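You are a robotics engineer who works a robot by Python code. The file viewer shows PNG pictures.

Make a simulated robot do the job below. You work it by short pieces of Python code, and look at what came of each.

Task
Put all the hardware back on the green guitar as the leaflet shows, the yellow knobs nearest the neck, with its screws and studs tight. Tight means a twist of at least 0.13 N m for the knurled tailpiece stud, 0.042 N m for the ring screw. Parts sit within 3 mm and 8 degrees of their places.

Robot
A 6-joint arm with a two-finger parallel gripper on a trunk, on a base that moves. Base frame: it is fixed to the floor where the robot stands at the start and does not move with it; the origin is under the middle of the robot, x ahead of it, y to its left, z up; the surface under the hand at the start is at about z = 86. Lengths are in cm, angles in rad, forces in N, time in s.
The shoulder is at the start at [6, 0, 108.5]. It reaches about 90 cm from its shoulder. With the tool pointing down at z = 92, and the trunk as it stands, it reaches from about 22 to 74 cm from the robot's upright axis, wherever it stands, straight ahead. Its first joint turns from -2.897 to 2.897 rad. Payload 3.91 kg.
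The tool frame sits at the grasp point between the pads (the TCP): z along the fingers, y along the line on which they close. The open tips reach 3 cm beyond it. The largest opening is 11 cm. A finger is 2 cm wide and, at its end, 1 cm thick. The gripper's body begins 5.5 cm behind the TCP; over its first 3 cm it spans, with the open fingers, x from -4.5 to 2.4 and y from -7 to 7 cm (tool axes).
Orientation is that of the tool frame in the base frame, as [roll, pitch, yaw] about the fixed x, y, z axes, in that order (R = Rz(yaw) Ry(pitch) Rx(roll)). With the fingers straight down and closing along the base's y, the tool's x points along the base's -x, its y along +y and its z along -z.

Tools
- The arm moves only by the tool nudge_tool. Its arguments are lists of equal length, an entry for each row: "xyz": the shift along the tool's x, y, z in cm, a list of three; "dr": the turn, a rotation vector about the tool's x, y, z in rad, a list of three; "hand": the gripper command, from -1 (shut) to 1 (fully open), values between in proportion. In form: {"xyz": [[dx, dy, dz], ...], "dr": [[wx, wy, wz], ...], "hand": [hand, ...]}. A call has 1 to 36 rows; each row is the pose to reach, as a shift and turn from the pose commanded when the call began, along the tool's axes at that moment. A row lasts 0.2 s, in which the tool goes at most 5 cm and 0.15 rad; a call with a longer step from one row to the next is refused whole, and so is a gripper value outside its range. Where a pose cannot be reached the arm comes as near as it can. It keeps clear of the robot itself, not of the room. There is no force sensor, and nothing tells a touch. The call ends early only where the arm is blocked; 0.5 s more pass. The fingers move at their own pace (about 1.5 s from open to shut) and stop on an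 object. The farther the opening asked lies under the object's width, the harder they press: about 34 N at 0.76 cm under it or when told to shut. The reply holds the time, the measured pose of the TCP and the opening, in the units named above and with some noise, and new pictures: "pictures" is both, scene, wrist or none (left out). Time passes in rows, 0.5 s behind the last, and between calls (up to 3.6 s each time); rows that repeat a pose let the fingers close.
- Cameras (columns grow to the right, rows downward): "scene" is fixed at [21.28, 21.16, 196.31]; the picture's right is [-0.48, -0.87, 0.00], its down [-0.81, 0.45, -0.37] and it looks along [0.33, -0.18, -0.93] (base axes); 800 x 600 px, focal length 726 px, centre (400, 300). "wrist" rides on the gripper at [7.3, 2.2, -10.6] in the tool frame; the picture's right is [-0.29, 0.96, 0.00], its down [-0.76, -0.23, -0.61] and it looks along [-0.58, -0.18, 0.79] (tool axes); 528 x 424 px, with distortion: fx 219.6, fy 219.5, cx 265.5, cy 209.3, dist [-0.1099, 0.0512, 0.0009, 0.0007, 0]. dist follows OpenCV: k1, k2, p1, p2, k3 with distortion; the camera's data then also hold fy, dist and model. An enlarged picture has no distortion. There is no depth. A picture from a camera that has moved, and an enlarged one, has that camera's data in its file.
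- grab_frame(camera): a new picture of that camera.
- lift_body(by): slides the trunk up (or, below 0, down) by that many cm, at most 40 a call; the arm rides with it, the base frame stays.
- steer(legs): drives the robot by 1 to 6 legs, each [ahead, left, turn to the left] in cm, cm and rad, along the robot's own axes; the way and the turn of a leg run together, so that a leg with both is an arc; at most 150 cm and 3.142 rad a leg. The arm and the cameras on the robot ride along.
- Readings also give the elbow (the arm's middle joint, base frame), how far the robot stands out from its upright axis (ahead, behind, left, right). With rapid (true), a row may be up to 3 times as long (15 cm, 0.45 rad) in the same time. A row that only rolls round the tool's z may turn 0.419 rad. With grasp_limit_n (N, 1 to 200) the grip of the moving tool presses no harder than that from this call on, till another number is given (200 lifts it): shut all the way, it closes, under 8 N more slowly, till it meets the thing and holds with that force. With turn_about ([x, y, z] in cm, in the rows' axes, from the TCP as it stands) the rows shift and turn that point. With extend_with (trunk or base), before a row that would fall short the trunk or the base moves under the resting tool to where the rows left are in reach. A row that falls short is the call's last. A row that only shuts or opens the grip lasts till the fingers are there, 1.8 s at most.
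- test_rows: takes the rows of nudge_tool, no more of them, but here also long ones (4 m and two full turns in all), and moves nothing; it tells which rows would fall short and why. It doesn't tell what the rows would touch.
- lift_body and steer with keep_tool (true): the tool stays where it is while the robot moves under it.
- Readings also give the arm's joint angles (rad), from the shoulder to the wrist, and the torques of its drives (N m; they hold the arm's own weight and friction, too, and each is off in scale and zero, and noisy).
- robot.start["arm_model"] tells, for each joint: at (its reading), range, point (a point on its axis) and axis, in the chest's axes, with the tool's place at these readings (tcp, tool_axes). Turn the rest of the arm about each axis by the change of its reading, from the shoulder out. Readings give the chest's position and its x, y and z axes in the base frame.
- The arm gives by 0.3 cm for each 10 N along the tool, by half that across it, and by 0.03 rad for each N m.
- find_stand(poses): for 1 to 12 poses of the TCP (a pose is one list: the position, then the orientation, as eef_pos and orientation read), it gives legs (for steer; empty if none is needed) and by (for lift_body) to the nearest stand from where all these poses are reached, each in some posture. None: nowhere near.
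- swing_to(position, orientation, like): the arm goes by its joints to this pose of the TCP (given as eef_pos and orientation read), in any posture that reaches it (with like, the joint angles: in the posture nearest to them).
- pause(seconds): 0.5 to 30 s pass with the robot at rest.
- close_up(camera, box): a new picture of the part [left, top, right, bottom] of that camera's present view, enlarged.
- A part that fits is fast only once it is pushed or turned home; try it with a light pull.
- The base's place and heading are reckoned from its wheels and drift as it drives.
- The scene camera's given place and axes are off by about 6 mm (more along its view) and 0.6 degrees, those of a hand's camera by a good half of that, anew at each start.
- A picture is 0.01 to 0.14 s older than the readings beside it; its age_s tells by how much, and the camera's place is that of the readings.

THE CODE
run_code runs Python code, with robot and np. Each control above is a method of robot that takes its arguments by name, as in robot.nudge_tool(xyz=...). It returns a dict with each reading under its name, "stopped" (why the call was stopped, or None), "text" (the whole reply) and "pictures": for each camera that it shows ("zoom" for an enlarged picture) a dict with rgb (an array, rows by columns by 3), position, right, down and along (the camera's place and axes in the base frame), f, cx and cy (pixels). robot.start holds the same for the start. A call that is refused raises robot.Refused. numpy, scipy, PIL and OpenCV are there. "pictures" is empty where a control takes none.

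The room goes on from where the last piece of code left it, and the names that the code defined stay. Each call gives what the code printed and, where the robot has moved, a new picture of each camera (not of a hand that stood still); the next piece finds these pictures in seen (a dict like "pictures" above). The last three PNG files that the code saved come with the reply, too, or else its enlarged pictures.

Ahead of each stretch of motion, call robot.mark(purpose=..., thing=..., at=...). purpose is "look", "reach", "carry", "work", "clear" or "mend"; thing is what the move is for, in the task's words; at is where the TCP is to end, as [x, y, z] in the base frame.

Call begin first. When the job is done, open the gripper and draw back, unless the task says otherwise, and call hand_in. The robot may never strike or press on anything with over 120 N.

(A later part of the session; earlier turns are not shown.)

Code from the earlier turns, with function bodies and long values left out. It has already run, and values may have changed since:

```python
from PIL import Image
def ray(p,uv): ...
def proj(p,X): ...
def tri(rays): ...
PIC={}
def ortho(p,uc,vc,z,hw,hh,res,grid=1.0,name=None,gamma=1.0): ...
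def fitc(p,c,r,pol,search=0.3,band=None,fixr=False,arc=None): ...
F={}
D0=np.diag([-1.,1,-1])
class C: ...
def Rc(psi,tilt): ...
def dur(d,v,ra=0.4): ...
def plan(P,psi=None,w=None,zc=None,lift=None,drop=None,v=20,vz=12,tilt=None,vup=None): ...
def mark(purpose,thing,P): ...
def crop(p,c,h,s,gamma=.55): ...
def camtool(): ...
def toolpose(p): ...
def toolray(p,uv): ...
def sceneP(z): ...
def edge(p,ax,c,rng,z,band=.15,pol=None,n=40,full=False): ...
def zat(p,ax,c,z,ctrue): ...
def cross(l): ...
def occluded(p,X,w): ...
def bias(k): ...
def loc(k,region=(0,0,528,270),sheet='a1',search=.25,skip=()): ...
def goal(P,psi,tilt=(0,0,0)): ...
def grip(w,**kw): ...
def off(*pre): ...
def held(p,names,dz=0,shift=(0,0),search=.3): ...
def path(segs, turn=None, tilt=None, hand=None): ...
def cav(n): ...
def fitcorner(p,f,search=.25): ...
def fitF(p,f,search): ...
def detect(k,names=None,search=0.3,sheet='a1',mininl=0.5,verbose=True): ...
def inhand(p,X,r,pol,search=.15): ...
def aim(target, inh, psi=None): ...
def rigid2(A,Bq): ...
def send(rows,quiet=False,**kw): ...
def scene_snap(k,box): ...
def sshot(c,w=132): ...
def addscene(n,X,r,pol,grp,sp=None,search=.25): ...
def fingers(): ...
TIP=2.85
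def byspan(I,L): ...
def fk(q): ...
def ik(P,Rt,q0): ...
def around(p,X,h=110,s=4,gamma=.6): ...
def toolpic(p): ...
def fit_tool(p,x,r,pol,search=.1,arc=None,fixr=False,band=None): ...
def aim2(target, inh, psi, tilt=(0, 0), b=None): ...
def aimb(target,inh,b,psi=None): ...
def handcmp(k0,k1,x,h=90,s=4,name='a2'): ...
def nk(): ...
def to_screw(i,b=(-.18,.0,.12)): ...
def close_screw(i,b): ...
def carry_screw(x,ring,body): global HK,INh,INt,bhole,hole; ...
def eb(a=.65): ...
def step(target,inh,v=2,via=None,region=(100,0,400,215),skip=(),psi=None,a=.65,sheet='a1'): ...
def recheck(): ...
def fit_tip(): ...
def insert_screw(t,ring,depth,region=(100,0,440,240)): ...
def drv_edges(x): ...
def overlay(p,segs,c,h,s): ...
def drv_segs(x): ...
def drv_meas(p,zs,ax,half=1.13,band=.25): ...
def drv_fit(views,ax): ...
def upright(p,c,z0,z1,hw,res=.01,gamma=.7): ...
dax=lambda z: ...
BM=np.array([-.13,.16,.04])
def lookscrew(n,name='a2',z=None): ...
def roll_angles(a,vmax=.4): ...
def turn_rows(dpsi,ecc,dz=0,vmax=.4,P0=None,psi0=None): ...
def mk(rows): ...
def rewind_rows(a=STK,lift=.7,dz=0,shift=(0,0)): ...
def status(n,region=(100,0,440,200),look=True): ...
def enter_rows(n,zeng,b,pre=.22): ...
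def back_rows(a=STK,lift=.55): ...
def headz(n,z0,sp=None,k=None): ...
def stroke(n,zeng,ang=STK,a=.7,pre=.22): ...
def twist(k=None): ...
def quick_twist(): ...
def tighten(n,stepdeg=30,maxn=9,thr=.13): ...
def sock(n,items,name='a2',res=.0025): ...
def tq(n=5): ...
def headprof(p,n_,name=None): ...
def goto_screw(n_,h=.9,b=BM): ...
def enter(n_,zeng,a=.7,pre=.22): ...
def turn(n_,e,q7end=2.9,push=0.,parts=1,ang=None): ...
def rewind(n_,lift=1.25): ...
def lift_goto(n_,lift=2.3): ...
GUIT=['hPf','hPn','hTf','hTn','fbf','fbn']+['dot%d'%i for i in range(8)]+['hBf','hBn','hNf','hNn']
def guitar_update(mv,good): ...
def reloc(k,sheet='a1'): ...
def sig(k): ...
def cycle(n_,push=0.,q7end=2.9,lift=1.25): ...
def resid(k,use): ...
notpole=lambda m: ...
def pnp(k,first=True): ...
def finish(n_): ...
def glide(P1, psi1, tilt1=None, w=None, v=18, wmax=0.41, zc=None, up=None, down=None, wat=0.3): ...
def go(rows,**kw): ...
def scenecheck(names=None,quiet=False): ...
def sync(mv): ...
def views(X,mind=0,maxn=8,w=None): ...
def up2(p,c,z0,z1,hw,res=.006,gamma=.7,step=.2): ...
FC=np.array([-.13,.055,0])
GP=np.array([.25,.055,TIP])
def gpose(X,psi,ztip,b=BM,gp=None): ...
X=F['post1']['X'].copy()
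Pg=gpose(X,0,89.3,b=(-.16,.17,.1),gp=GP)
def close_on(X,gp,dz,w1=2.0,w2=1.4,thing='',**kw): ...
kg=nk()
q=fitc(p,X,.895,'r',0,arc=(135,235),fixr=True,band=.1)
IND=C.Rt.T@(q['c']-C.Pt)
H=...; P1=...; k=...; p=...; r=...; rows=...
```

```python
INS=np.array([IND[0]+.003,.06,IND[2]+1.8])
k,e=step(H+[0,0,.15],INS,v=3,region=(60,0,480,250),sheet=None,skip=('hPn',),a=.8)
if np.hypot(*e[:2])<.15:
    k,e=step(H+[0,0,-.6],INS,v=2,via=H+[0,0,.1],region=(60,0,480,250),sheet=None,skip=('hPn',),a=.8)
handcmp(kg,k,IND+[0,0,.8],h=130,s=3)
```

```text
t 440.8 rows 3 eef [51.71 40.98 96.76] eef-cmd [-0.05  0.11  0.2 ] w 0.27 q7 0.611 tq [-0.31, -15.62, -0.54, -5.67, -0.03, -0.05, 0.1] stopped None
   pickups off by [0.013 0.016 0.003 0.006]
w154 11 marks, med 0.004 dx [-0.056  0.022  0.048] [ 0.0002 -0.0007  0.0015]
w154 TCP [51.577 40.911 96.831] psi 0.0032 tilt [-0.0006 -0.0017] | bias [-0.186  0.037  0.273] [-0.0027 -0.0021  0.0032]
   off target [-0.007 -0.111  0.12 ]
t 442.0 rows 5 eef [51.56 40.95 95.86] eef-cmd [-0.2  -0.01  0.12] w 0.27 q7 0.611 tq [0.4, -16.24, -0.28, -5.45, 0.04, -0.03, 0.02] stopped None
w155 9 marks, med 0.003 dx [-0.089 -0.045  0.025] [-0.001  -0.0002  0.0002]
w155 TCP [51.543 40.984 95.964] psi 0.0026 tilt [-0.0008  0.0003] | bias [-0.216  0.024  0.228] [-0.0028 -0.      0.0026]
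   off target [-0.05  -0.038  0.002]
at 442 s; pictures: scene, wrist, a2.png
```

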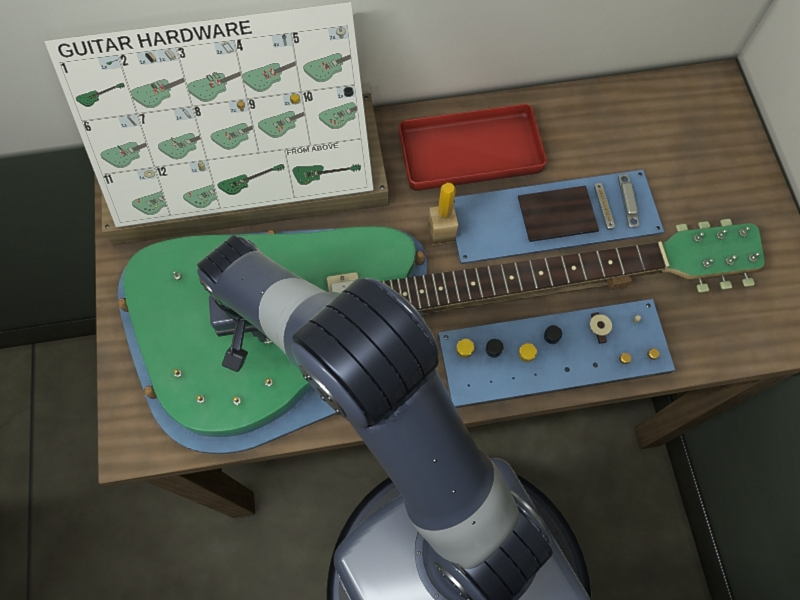

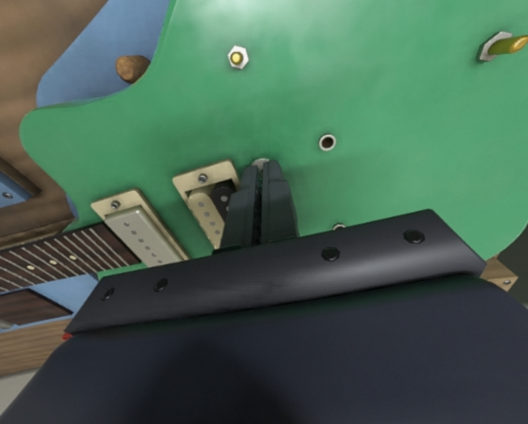

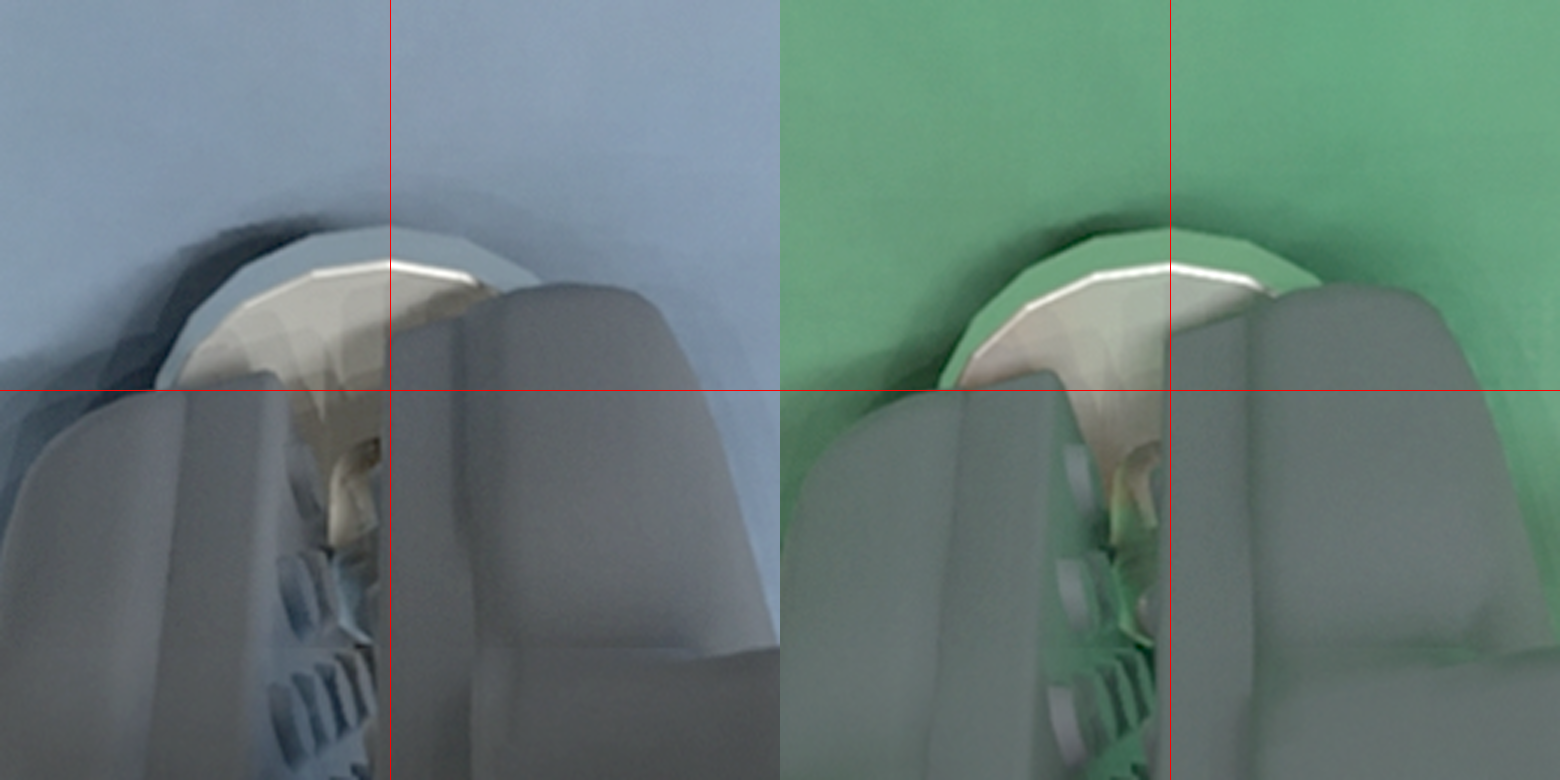

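```python
g=aim(H+[0,0,.61-.5],IND)
mark('work','bridge post',g['P'])
r=send(plan(**g,v=2.5))
k=nk();p=loc(k,region=(60,0,528,250),sheet=None,skip=('hPn',))
print('disc top',(C.Pt+C.Rt@IND-H).round(3))
F['hPn']['on']=False
Bc=(F['brf']['X']+F['brn']['X'])/2;print(F['brf'],F['brn'])
sp=sshot(np.array([67.6,-19,87.9]))
ortho(sp,67.6,-19,87.9,5,6,.012,name='a1',gamma=.7)
for kk in('w18','w8','w9'): print(kk,PIC[kk]['position'].round(1))
Image.fromarray(np.hstack([ortho(PIC[kk],67.6,-19,87.9,5,6,.012,gamma=.7) for kk in('w18','w8')])).save('a2.png')
a=robot.close_up(camera='scene',box=[136,92,168,116])['pictures']['zoom']['rgb']
b=robot.close_up(camera='scene',box=[190,84,222,108])['pictures']['zoom']['rgb']
Image.fromarray(np.hstack([a,b])).save('a3.png')
```

```text
t 443.1 rows 5 eef [51.53 40.97 95.34] eef-cmd [-0.27 -0.02  0.7 ] w 0.27 q7 0.611 tq [0.35, -9.36, -0.41, -2.96, -0.12, -0.48, 0.06] stopped None
w156 9 marks, med 0.003 dx [ 0.039 -0.155 -0.036] [-0.0004 -0.0005  0.0001]
w156 TCP [51.553 41.063 95.403] psi 0.0031 tilt [ 0.0008 -0.0001] | bias [-0.252  0.075  0.76 ] [-0.0013 -0.0005  0.0031]
disc top [-0.035  0.055  0.641]
{'X': array([ 71.26318031, -16.90900895,  87.90003255]), 'r': np.float64(0.2753787339373135), 'pol': 'd', 'grp': 'br', 'on': True} {'X': array([ 63.87779261, -16.91600681,  87.90003255]), 'r': np.float64(0.2741946520289092), 'pol': 'd', 'grp': 'br', 'on': True}
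w18 [ 65.4 -18.9 101. ]
w8 [ 60.8   2.1 101.9]
w9 [ 60.8   2.1 101.9]
at 443 s; pictures: scene, wrist, a1.png, a2.png, a3.png
```

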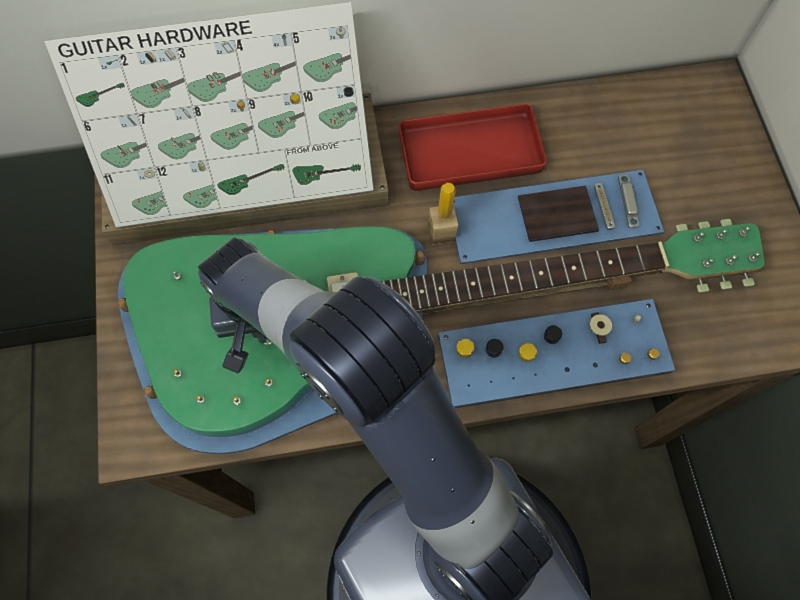

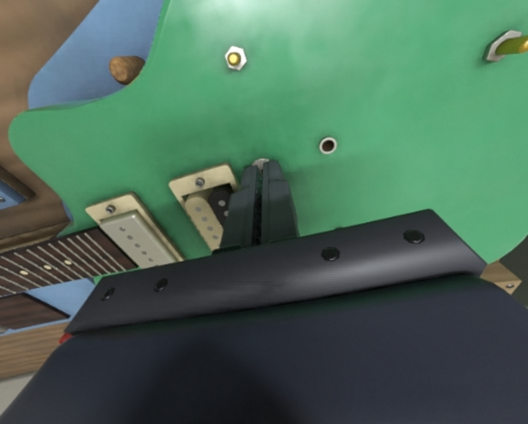

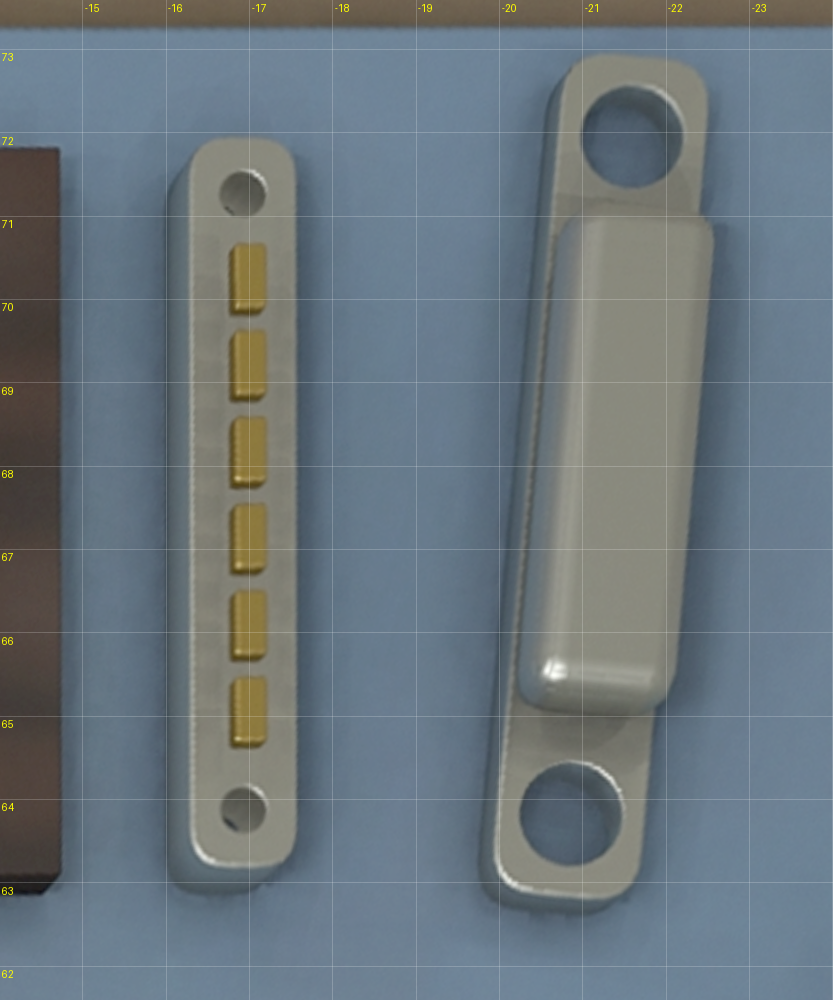

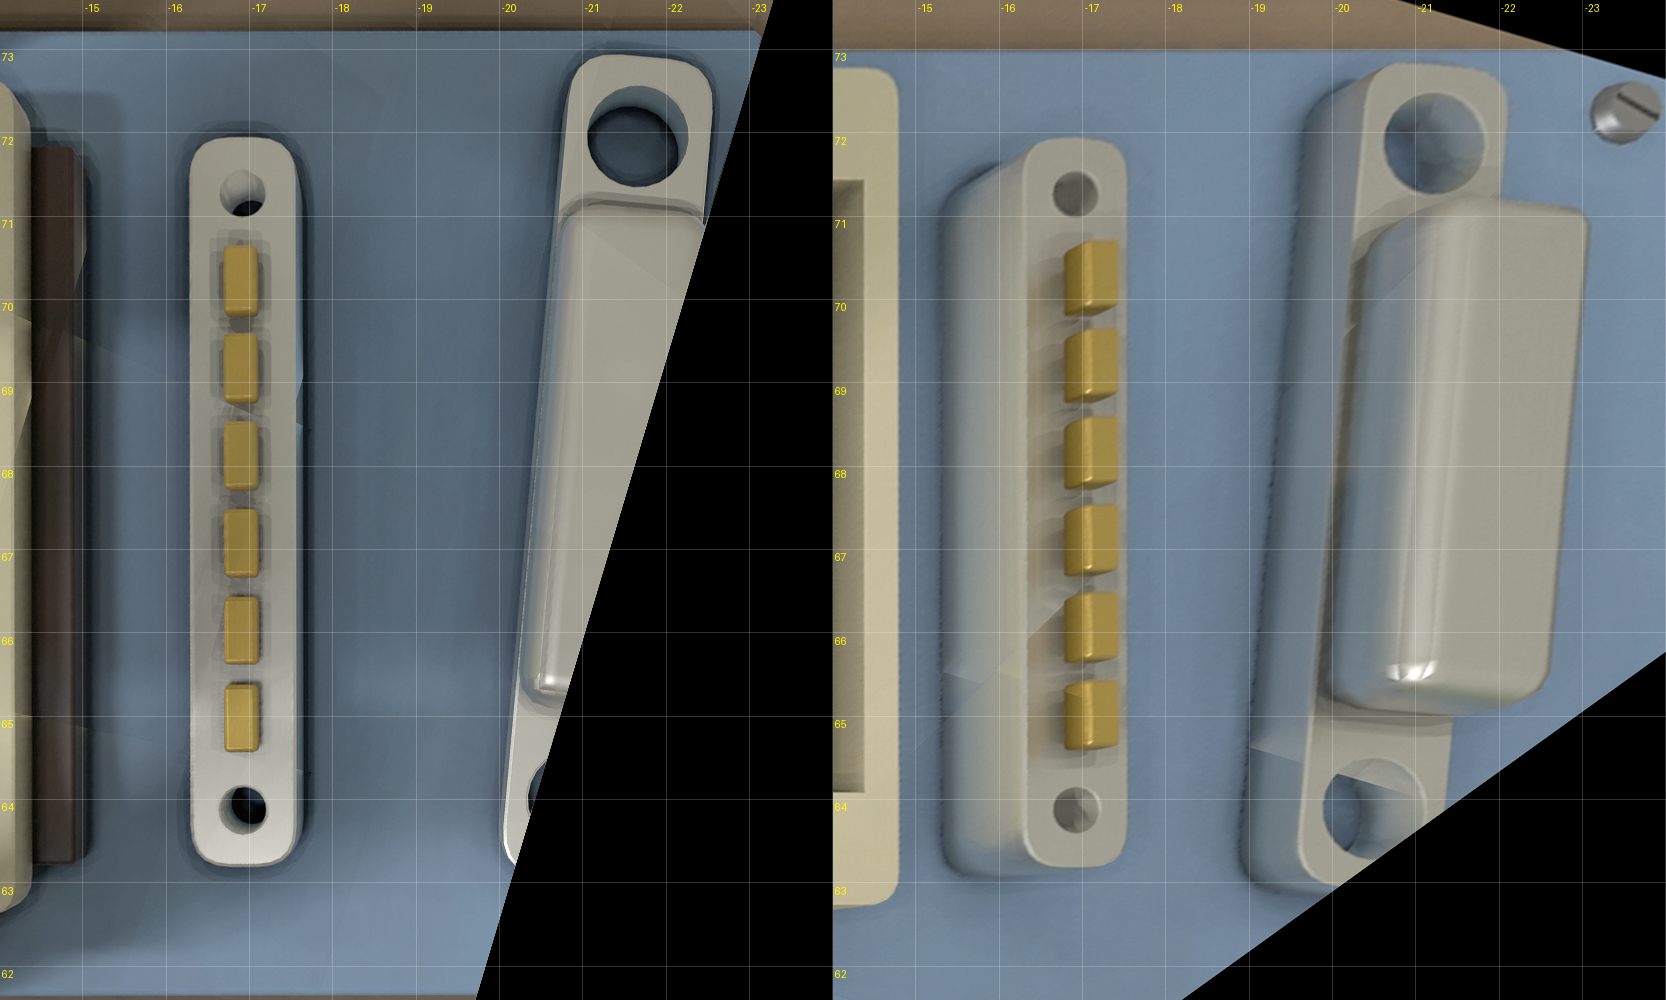

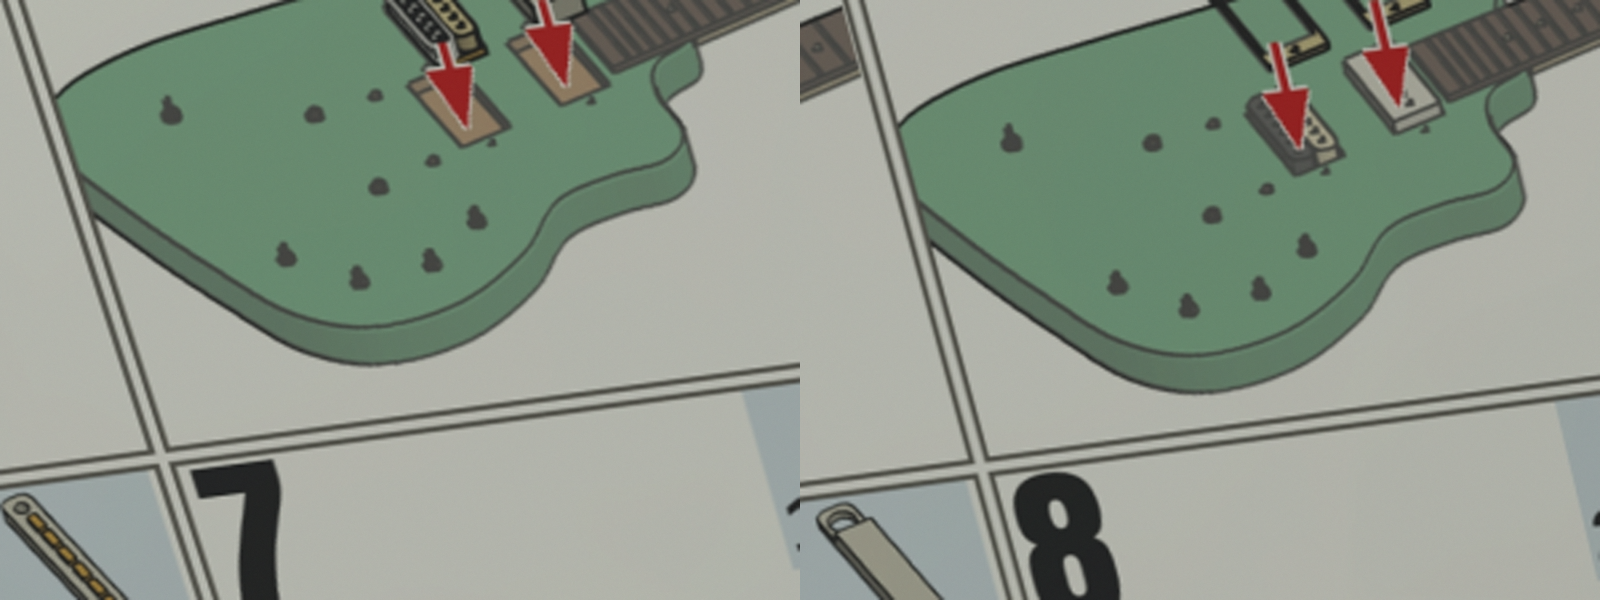

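```python
mark('clear','bridge post',C.P+[0,0,3])
rows=plan(C.P+[0,0,.5],v=3);rows+=[(rows[-1][0],C.psi,C.tilt.copy(),1.75)]
r=send(rows)
psiB=float(np.arctan2(*(F['brf']['X']-F['brn']['X'])[[1,0]]));print(psiB)
Pg=gpose(Bc,psiB,88.35,b=(-.1,.15,.15))
mark('reach','bridge',Pg)
rows=path([(np.r_[C.P[:2],98.],8,.7),(np.r_[Pg[:2],97.],23,5),(Pg,10,0)],turn=(psiB,1,1))
r=go(rows)
k=nk();p=loc(k,region=(0,0,528,260))
print((C.Pt+C.Rt@(FC+[0,0,TIP])-Bc).round(3))
ortho(p,67.6,-18,87.9,6,6,.012,name='a2',gamma=.7);
sp=sshot(np.array([55,41,92.5]));ortho(sp,55,42,92.54,5,6,.012,name='a3',gamma=.8);
```

```text
t 444.2 rows 4 eef [51.62 41.06 95.34] eef-cmd [-0.19  0.08  0.2 ] w 1.76 q7 0.611 tq [0.05, -16.24, -0.62, -4.81, -0.07, -0.07, 0.08] stopped None
0.0009475278757452107
t 449.4 rows 21 eef [ 67.35 -17.13  91.19] eef-cmd [-0.19 -0.01  0.14] w 1.76 q7 -0.579 tq [-0.32, -24.89, -0.28, -6.12, -0.02, -0.06, 0.07] stopped None
w157 3 marks, med 0.001 dx [-0.19  -0.041 -0.07 ] [ 0.0002  0.0011 -0.0011]
w157 TCP [ 67.282 -17.036  91.189] psi 0.0019 tilt [0.0018 0.0011] | bias [-0.258  0.082  0.139] [-0.0003  0.0007  0.001 ]
[-0.161 -0.063  0.438]
at 449 s; pictures: scene, wrist, a1.png, a2.png, a3.png
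```

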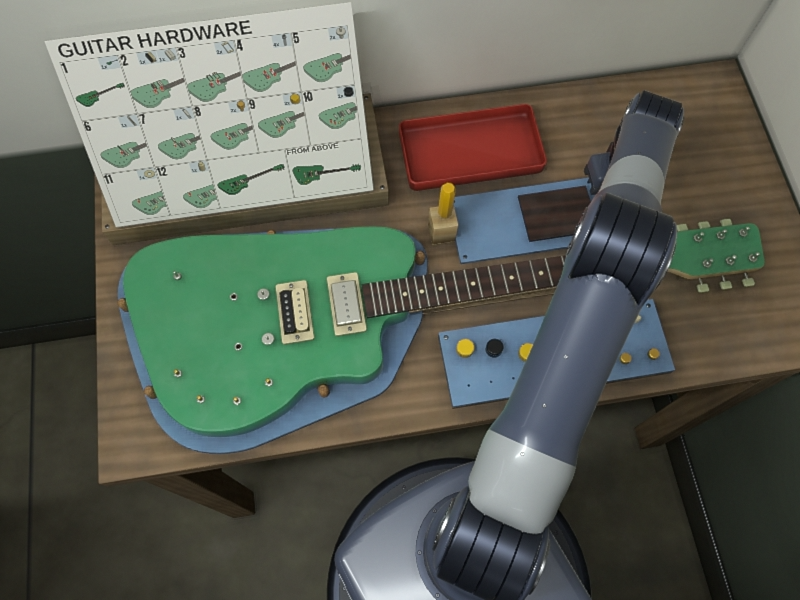

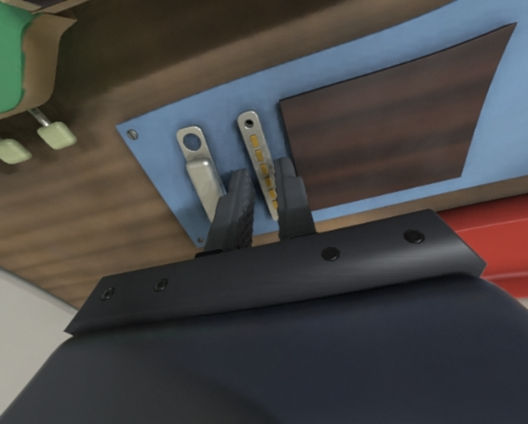

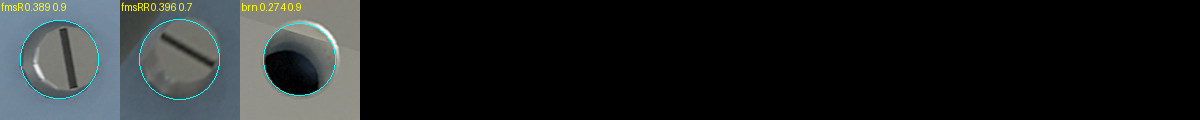

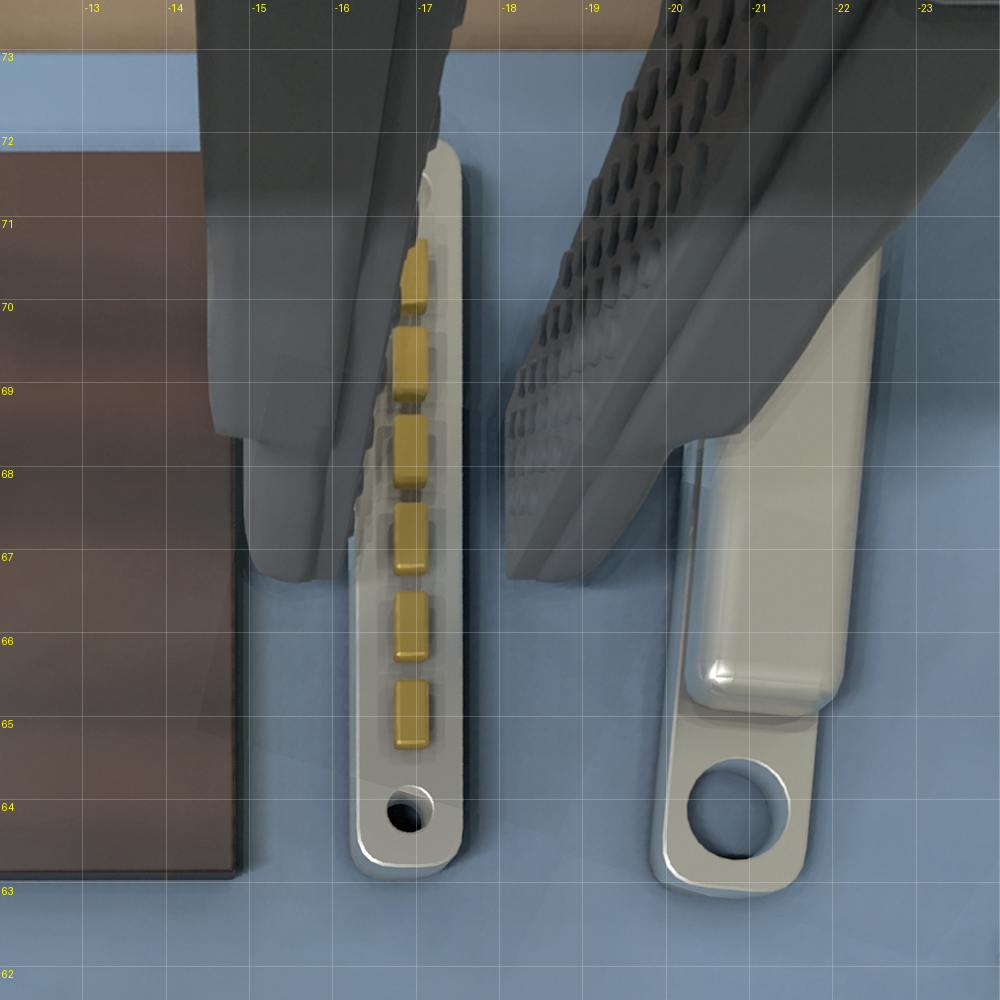

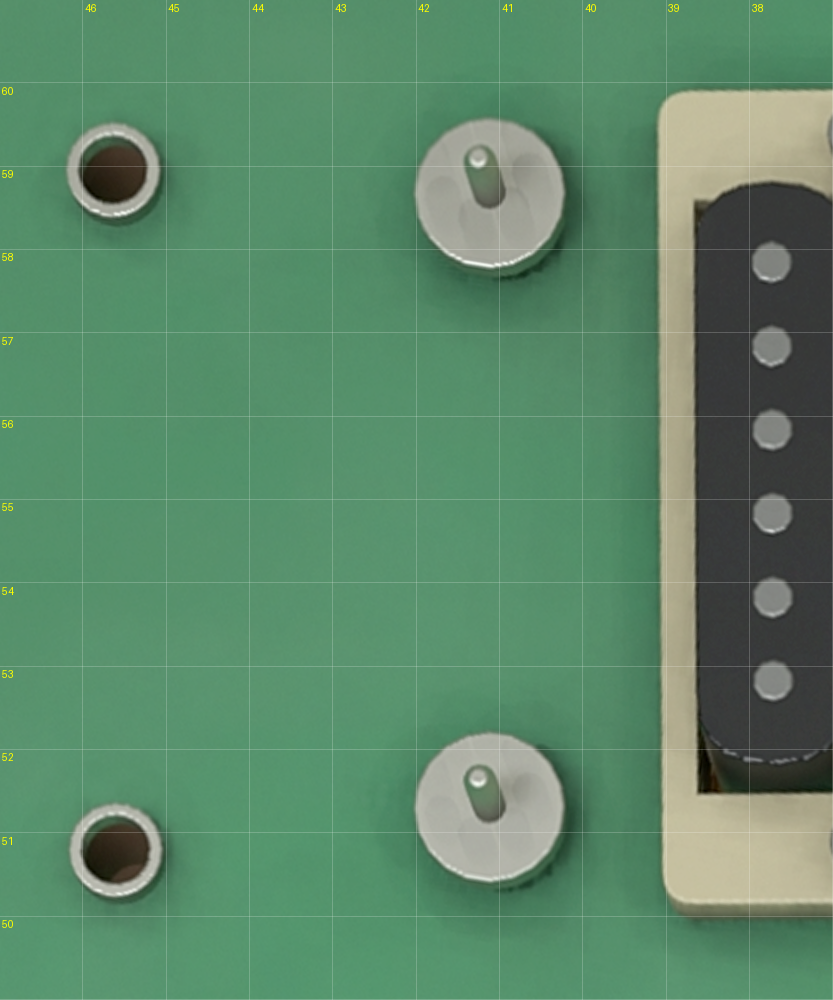

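```python
PW={}
for m,h in(('f','hPf'),('n','hPn')):
    H=F[h]['X'];q=fitc(sp,H+[0,0,.62],.895,'l',.1);q2=fitc(sp,H+[0,0,1.62],.11,'l',.1)
    print(m,'wheel',(q['c']-H).round(3),round(q['r'],3),q['inl'],'pin',(q2['c']-H).round(3),round(q2['r'],3),q2['inl']);PW[m]=(q['c'],q2['c'])
s0=PIC['s0']
for m,X,ks in(('tpn',[63.8,-20.87,87.6],('w157','w8','s0')),('tpf',[71.9,-21.58,87.6],('w18','w8','s0'))):
    rays=[]
    for kk in ks:
        pp=PIC[kk];X0=np.array(X)
        q=fitc(pp,X0,.62,'d',.3);print(m,kk,q);
        if q['inl']>.5: rays.append(ray(pp,proj(pp,q['c'])))
    T_=tri(rays);print(m,T_);F[m]=dict(X=T_[0],r=.62,pol='d',grp='tp',on=True)
g=aim(np.r_[Bc[0],Bc[1]-.06,87.3],FC+[0,0,TIP]);print(g,C.P)
mark('reach','bridge',g['P'])
r=send(plan(**g,v=3))
k=nk();p=loc(k,region=(100,60,400,260),sheet=None);print((C.Pt+C.Rt@(FC+[0,0,TIP])-Bc).round(3))
ortho(p,67.6,-17,87.9,3,5,.01,name='a2',gamma=.7);
```

```text
f wheel [-0.03   0.015  0.62 ] 0.888 1.0 pin [-0.042  0.018  1.62 ] 0.104 1.0
n wheel [-0.019  0.047  0.62 ] 0.885 1.0 pin [-0.033  0.05   1.62 ] 0.101 1.0
tpn w157 {'c': array([ 63.95794929, -20.98125035,  87.6       ]), 'r': np.float64(0.620442276194396), 'inl': 1.0, 'con': 82.43652766384022}
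tpn w8 {'c': array([ 63.96052177, -20.96770347,  87.6       ]), 'r': np.float64(0.6195049441823124), 'inl': 0.7333333333333333, 'con': 22.00806348337539}
tpn s0 {'c': array([ 63.95900848, -20.97917506,  87.6       ]), 'r': np.float64(0.6146504340010015), 'inl': 1.0, 'con': 36.096471680099164}
tpn (array([ 63.96224696, -20.98445678,  87.58999405]), [0.002, 0.001, 0.002])
tpf w18 {'c': array([ 72.11438196, -21.71655483,  87.6       ]), 'r': np.float64(0.6216900111096976), 'inl': 1.0, 'con': 66.51102134115366}
tpf w8 {'c': array([ 72.1107181 , -21.71445787,  87.6       ]), 'r': np.float64(0.6185654504511893), 'inl': 1.0, 'con': 33.4073266330552}
tpf s0 {'c': array([ 72.11347717, -21.7145442 ,  87.6       ]), 'r': np.float64(0.6173700707166375), 'inl': 1.0, 'con': 33.9049806880396}
tpf (array([ 72.11334696, -21.71599838,  87.59928293]), [0.001, 0.002, 0.001])
{'P': array([ 67.7018309 , -17.11421976,  90.01150625]), 'psi': np.float64(0.0009475278757452107)} [ 67.54053863 -17.11763104  91.05      ]
t 450.5 rows 4 eef [ 67.63 -17.17  90.21] eef-cmd [-0.07 -0.05  0.2 ] w 1.76 q7 -0.576 tq [0.18, -24.28, -0.48, -6.64, -0.04, -0.02, 0.0] stopped None
w158 3 marks, med 0.002 dx [-0.013  0.034  0.07 ] [-0.0003  0.     -0.0015]
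w158 TCP [ 67.477 -16.944  90.264] psi 0.0019 tilt [0.0015 0.0018] | bias [-0.225  0.17   0.252] [-0.0006  0.0014  0.0009]
[ 0.031  0.027 -0.486]
at 450 s; pictures: scene, wrist, a2.png
```

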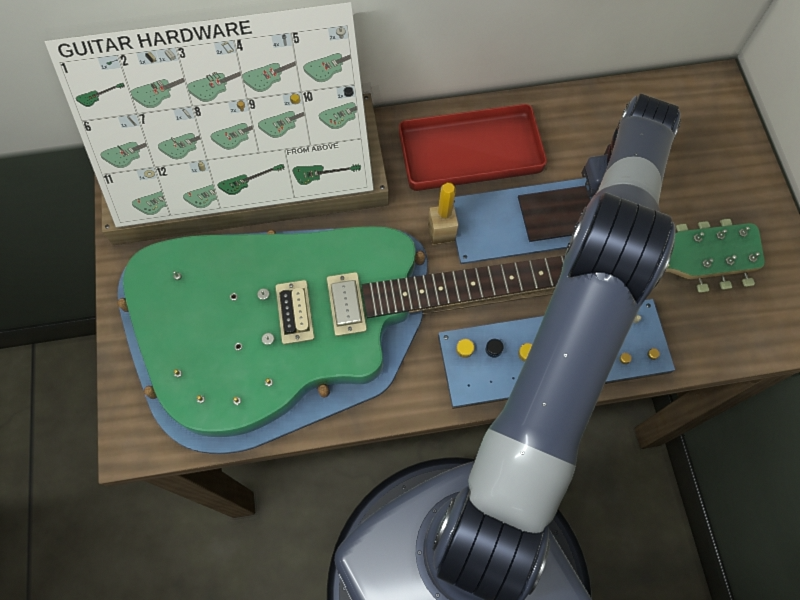

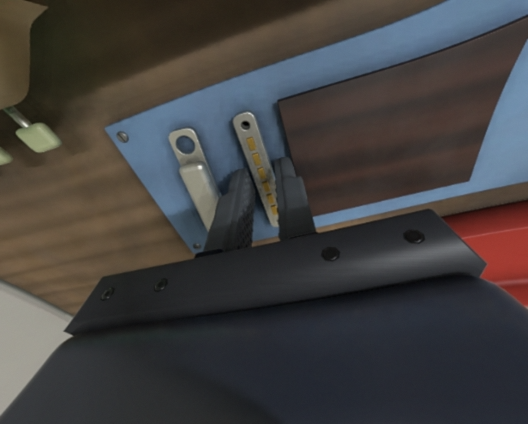

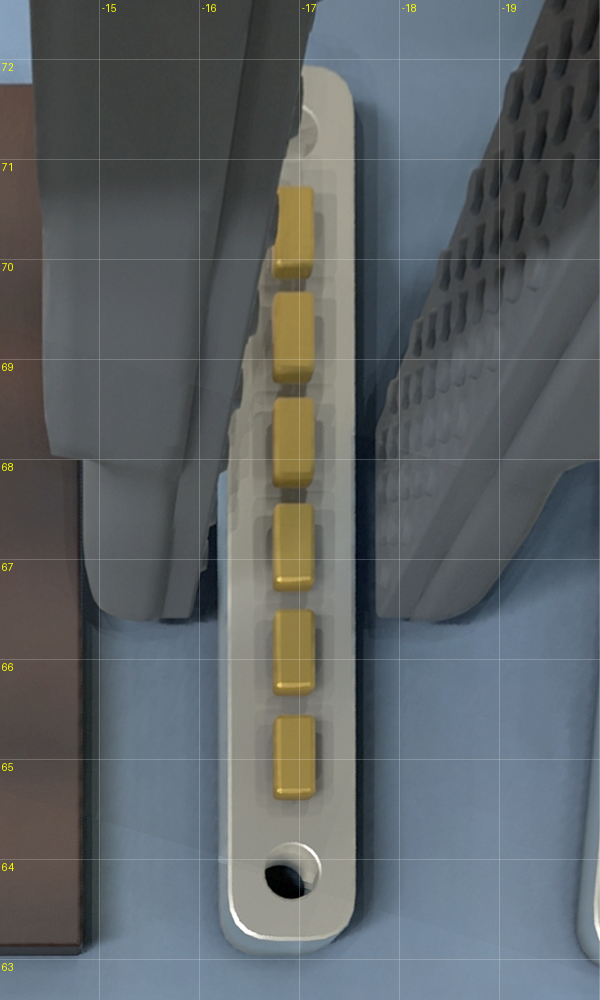

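```python
P1=C.P+[0,-.02,-.08]
r=send([(P1,C.psi,C.tilt.copy(),C.w),(P1,C.psi,C.tilt.copy(),0)])
F['brn']['on']=F['brf']['on']=False
kg=nk();p=loc(kg,region=(60,60,400,260),sheet=None)
def bridgepose(p,INn,verbose=True):
    tp=toolpic(p);x,q=fit_tool(p,INn,.275,'d',.15)
    z=-INn[2]
    # side edges of the top face, in front of and behind the fingers
    e1=edge(tp,'v',x[1]-.635,(-x[0]+.2,-x[0]+2.0),z,band=.08);e2=edge(tp,'v',x[1]-.635,(-x[0]+4.9,-x[0]+6.9),z,band=.08)
    if verbose: print('near hole',x.round(3),round(q['r'],3),q['inl'],'edge',round(e1,3),round(e2,3),'yaw',round((e2-e1)/4.8,4))
    return x,(e2-e1)/4.8
INn=C.Rt.T@(F['brn']['X']-C.Pt);print(INn)
INn,yw=bridgepose(p,INn)
x=D0@INn;ortho(toolpic(p),x[0]+3.7,x[1],x[2],2,5,.01,name='a2',gamma=.7);
```

```text
t 451.1 rows 2 eef [ 67.62 -17.19  90.16] eef-cmd [-0.09 -0.06  0.23] w 1.16 q7 -0.578 tq [0.49, -23.82, -0.54, -6.25, -0.1, 0.01, 0.03] stopped None
w159 2 marks, med 0.001 dx [-0.007  0.022  0.024] [-0.0001  0.     -0.0019]
w159 TCP [ 67.478 -16.98   90.172] psi 0.0017 tilt [0.0023 0.0023] | bias [-0.223  0.154  0.241] [0.0003 0.0019 0.0008]
[3.59543826 0.0648811  2.28081742]
near hole [3.595 0.061 2.281] 0.271 0.6888888888888889 edge -0.579 -0.58 yaw -0.0002
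at 451 s; pictures: scene, wrist, a2.png
```

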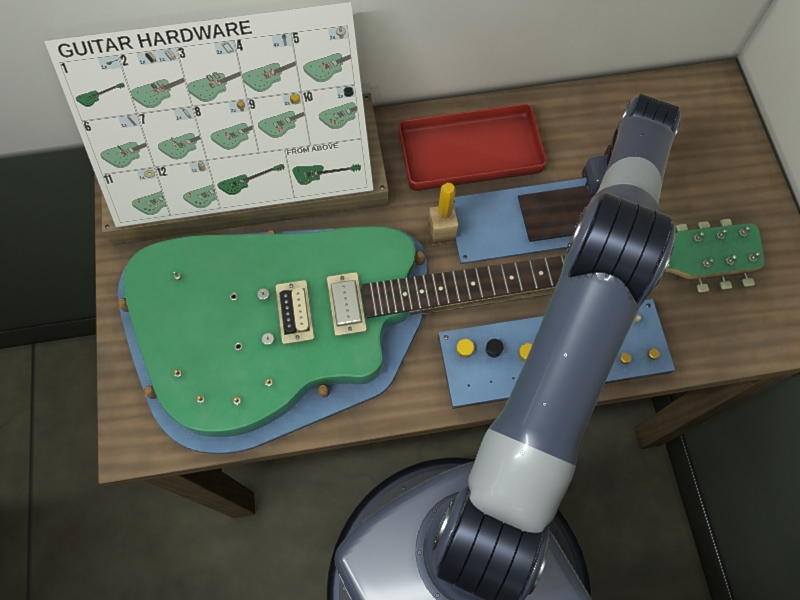

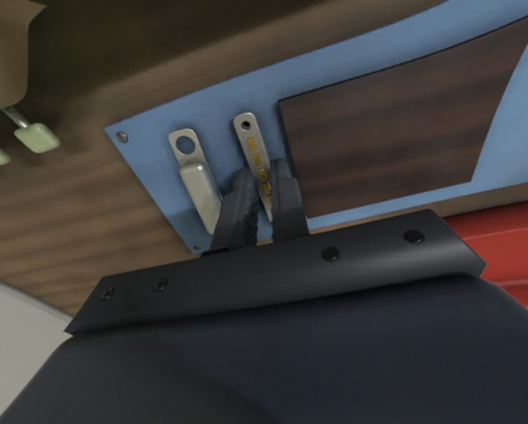

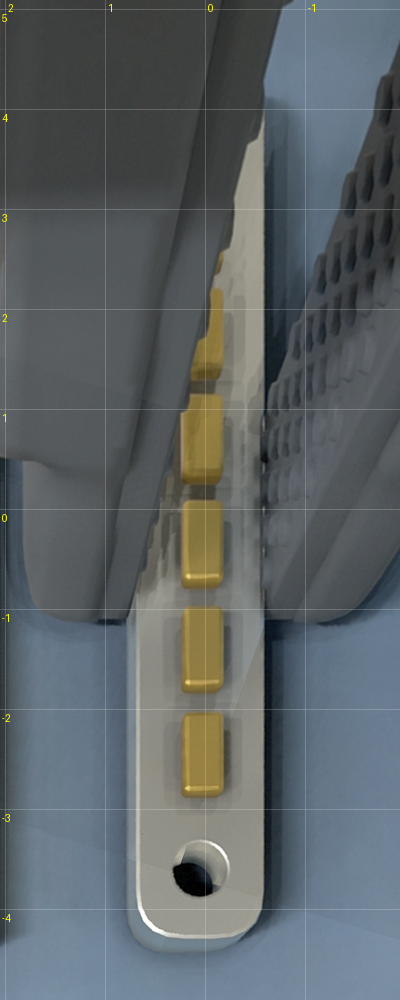

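```python
Rg=C.Rt.copy()
INf=INn+Rg.T@(F['brf']['X']-F['brn']['X']);print(INf)
INB=(INn+INf)/2+[0,0,.8]
pf,pn=PW['f'][1],PW['n'][1];PC=(pf+pn)/2;psiP=float(np.arctan2(pf[1]-pn[1],pf[0]-pn[0]));print(PC,psiP,np.linalg.norm(pf-pn),np.linalg.norm(INf-INn))
P1=PC+[0,0,.45]-Rc(psiP,[0,0,0])@INB-np.array([-.16,.05,.15])
rows=path([(C.P+[0,0,1.5],5,.5),(np.r_[C.P[:2],98.3],14,4),(np.array([57.5,2,98.3]),20,6),(np.r_[P1[:2],98.3],20,.6),(P1,5,0)],turn=(psiP-.001,2,3))
print(np.round([r_[0] for r_ in rows],1).tolist(),np.linalg.norm(np.diff([r_[0] for r_ in rows],axis=0),axis=1).max())
mark('carry','bridge',P1)
r=go(rows)
k=nk();p=loc(k,region=(60,0,480,260),sheet=None)
x,yw=bridgepose(p,INn)
print('off',(C.Pt+C.Rt@INB-PC).round(3),'near',(C.Pt+C.Rt@(INn+[0,0,.8])-pn).round(3),'far',(C.Pt+C.Rt@(INf+[0,0,.8])-pf).round(3))
ortho(p,55,41,93.54,4,6,.012,name='a2',gamma=.7);
```

```text
[-3.79020452  0.05470868  2.26394556]
[54.97985473 41.12707455 93.54275074] -0.00010878515797748352 7.368802404370286 7.385625830754732
[[67.7, -17.1, 90.2], [67.7, -17.1, 90.9], [67.7, -17.1, 91.9], [67.7, -17.1, 93.8], [67.4, -16.6, 96.4], [66.3, -14.4, 98.0], [64.4, -11.0, 98.3], [62.6, -7.6, 98.3], [60.8, -4.2, 98.3], [59.0, -0.3, 98.3], [57.6, 4.3, 98.3], [57.1, 8.7, 98.3], [56.8, 12.5, 98.3], [56.6, 16.4, 98.3], [56.3, 20.3, 98.3], [56.1, 24.2, 98.3], [55.9, 28.1, 98.3], [55.6, 31.9, 98.3], [55.4, 35.8, 98.3], [55.2, 39.2, 98.3], [55.1, 40.9, 98.3], [55.0, 41.0, 97.8], [55.0, 41.0, 97.2], [55.0, 41.0, 96.9]] 4.748925505484298
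t 456.9 rows 24 eef [54.92 41.09 97.1 ] eef-cmd [-0.13  0.07  0.18] w 1.16 q7 0.569 tq [0.38, -17.34, -0.52, -5.46, -0.01, -0.03, 0.0] stopped None
w160 21 marks, med 0.006 dx [ 0.083 -0.124  0.043] [0.0005 0.0004 0.0015]
w160 TCP [54.918 41.111 97.03 ] psi 0.0020 tilt [0.0001 0.0017] | bias [-0.124  0.092  0.115] [-0.002   0.0013  0.0031]
near hole [3.599 0.067 2.281] 0.282 1.0 edge -0.578 -0.584 yaw -0.0012
off [0.031 0.042 0.415] near [0.022 0.037 0.413] far [0.039 0.047 0.417]
at 457 s; pictures: scene, wrist, a2.png
```

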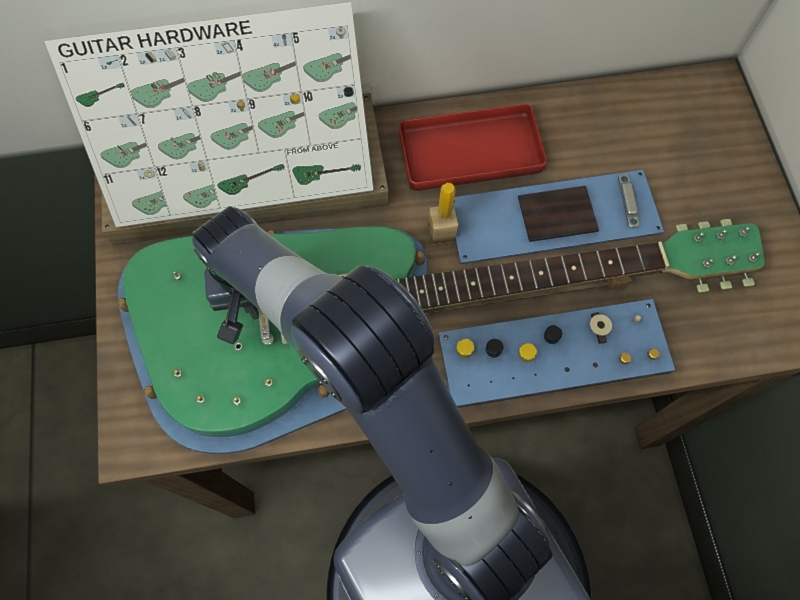

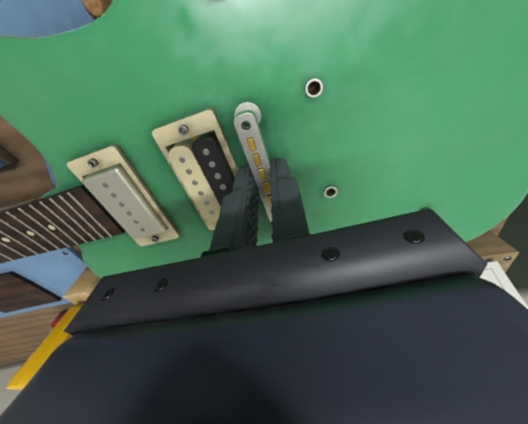

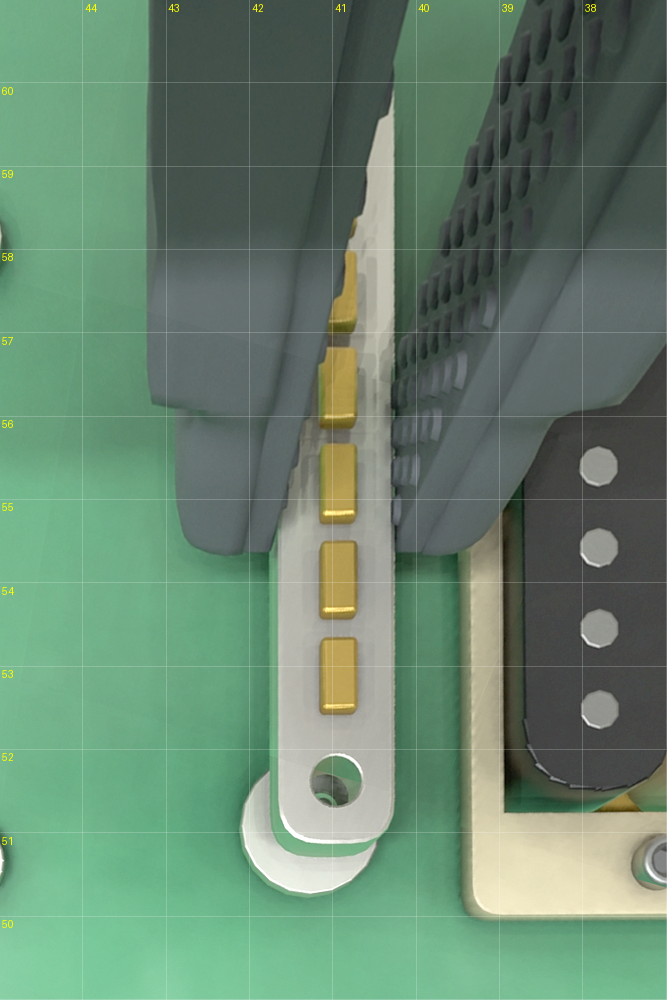

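```python
k,e=step(PC+[0,0,-.55],INB,v=2,via=PC+[0,0,.12],region=(60,0,480,260),sheet=None,a=.7)
p=PIC[k];x,yw=bridgepose(p,INn)
if abs(x[0]-INn[0])<.03 and e[2]<.15:
    g=aim(PC+[0,0,-1.0-.5],INB);mark('work','bridge',g['P'])
    r=send(plan(**g,v=2.5))
    k=nk();p=loc(k,region=(60,0,480,260),sheet=None);x,yw=bridgepose(p,INn)
    print('underside',(C.Pt+C.Rt@INB).round(3),(C.Pt+C.Rt@INB-PC).round(3))
ortho(p,55,41,93.34,4,6,.012,name='a2',gamma=.7);
```

```text
t 458.4 rows 6 eef [54.74 41.07 96.22] eef-cmd [-0.27  0.12  0.25] w 1.16 q7 0.569 tq [0.03, -17.29, -0.41, -5.84, -0.01, 0.09, 0.05] stopped None
w161 19 marks, med 0.004 dx [-0.029 -0.046 -0.019] [-0.0016  0.0004 -0.0015]
w161 TCP [54.825 41.024 96.178] psi 0.0007 tilt [-0.0023  0.0012] | bias [-0.189  0.067  0.205] [-0.0043  0.0008  0.0018]
   off target [-0.062 -0.053  0.113]
near hole [3.595 0.064 2.281] 0.278 1.0 edge -0.578 -0.584 yaw -0.0012
t 459.7 rows 5 eef [54.96 41.01 95.49] eef-cmd [-0.12  0.    0.58] w 1.16 q7 0.569 tq [0.37, -11.13, -0.33, -3.49, -0.16, -0.27, 0.05] stopped None
w162 18 marks, med 0.004 dx [ 0.062 -0.007 -0.061] [-0.0016  0.0006  0.0008]
w162 TCP [54.838 41.012 95.573] psi 0.0010 tilt [-0.0004  0.0009] | bias [-0.237  0.002  0.663] [-0.0024  0.0005  0.0021]
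near hole [3.599 0.068 2.281] 0.283 1.0 edge -0.578 -0.584 yaw -0.0013
underside [54.932 41.068 92.501] [-0.047 -0.059 -1.042]
at 460 s; pictures: scene, wrist, a2.png
```

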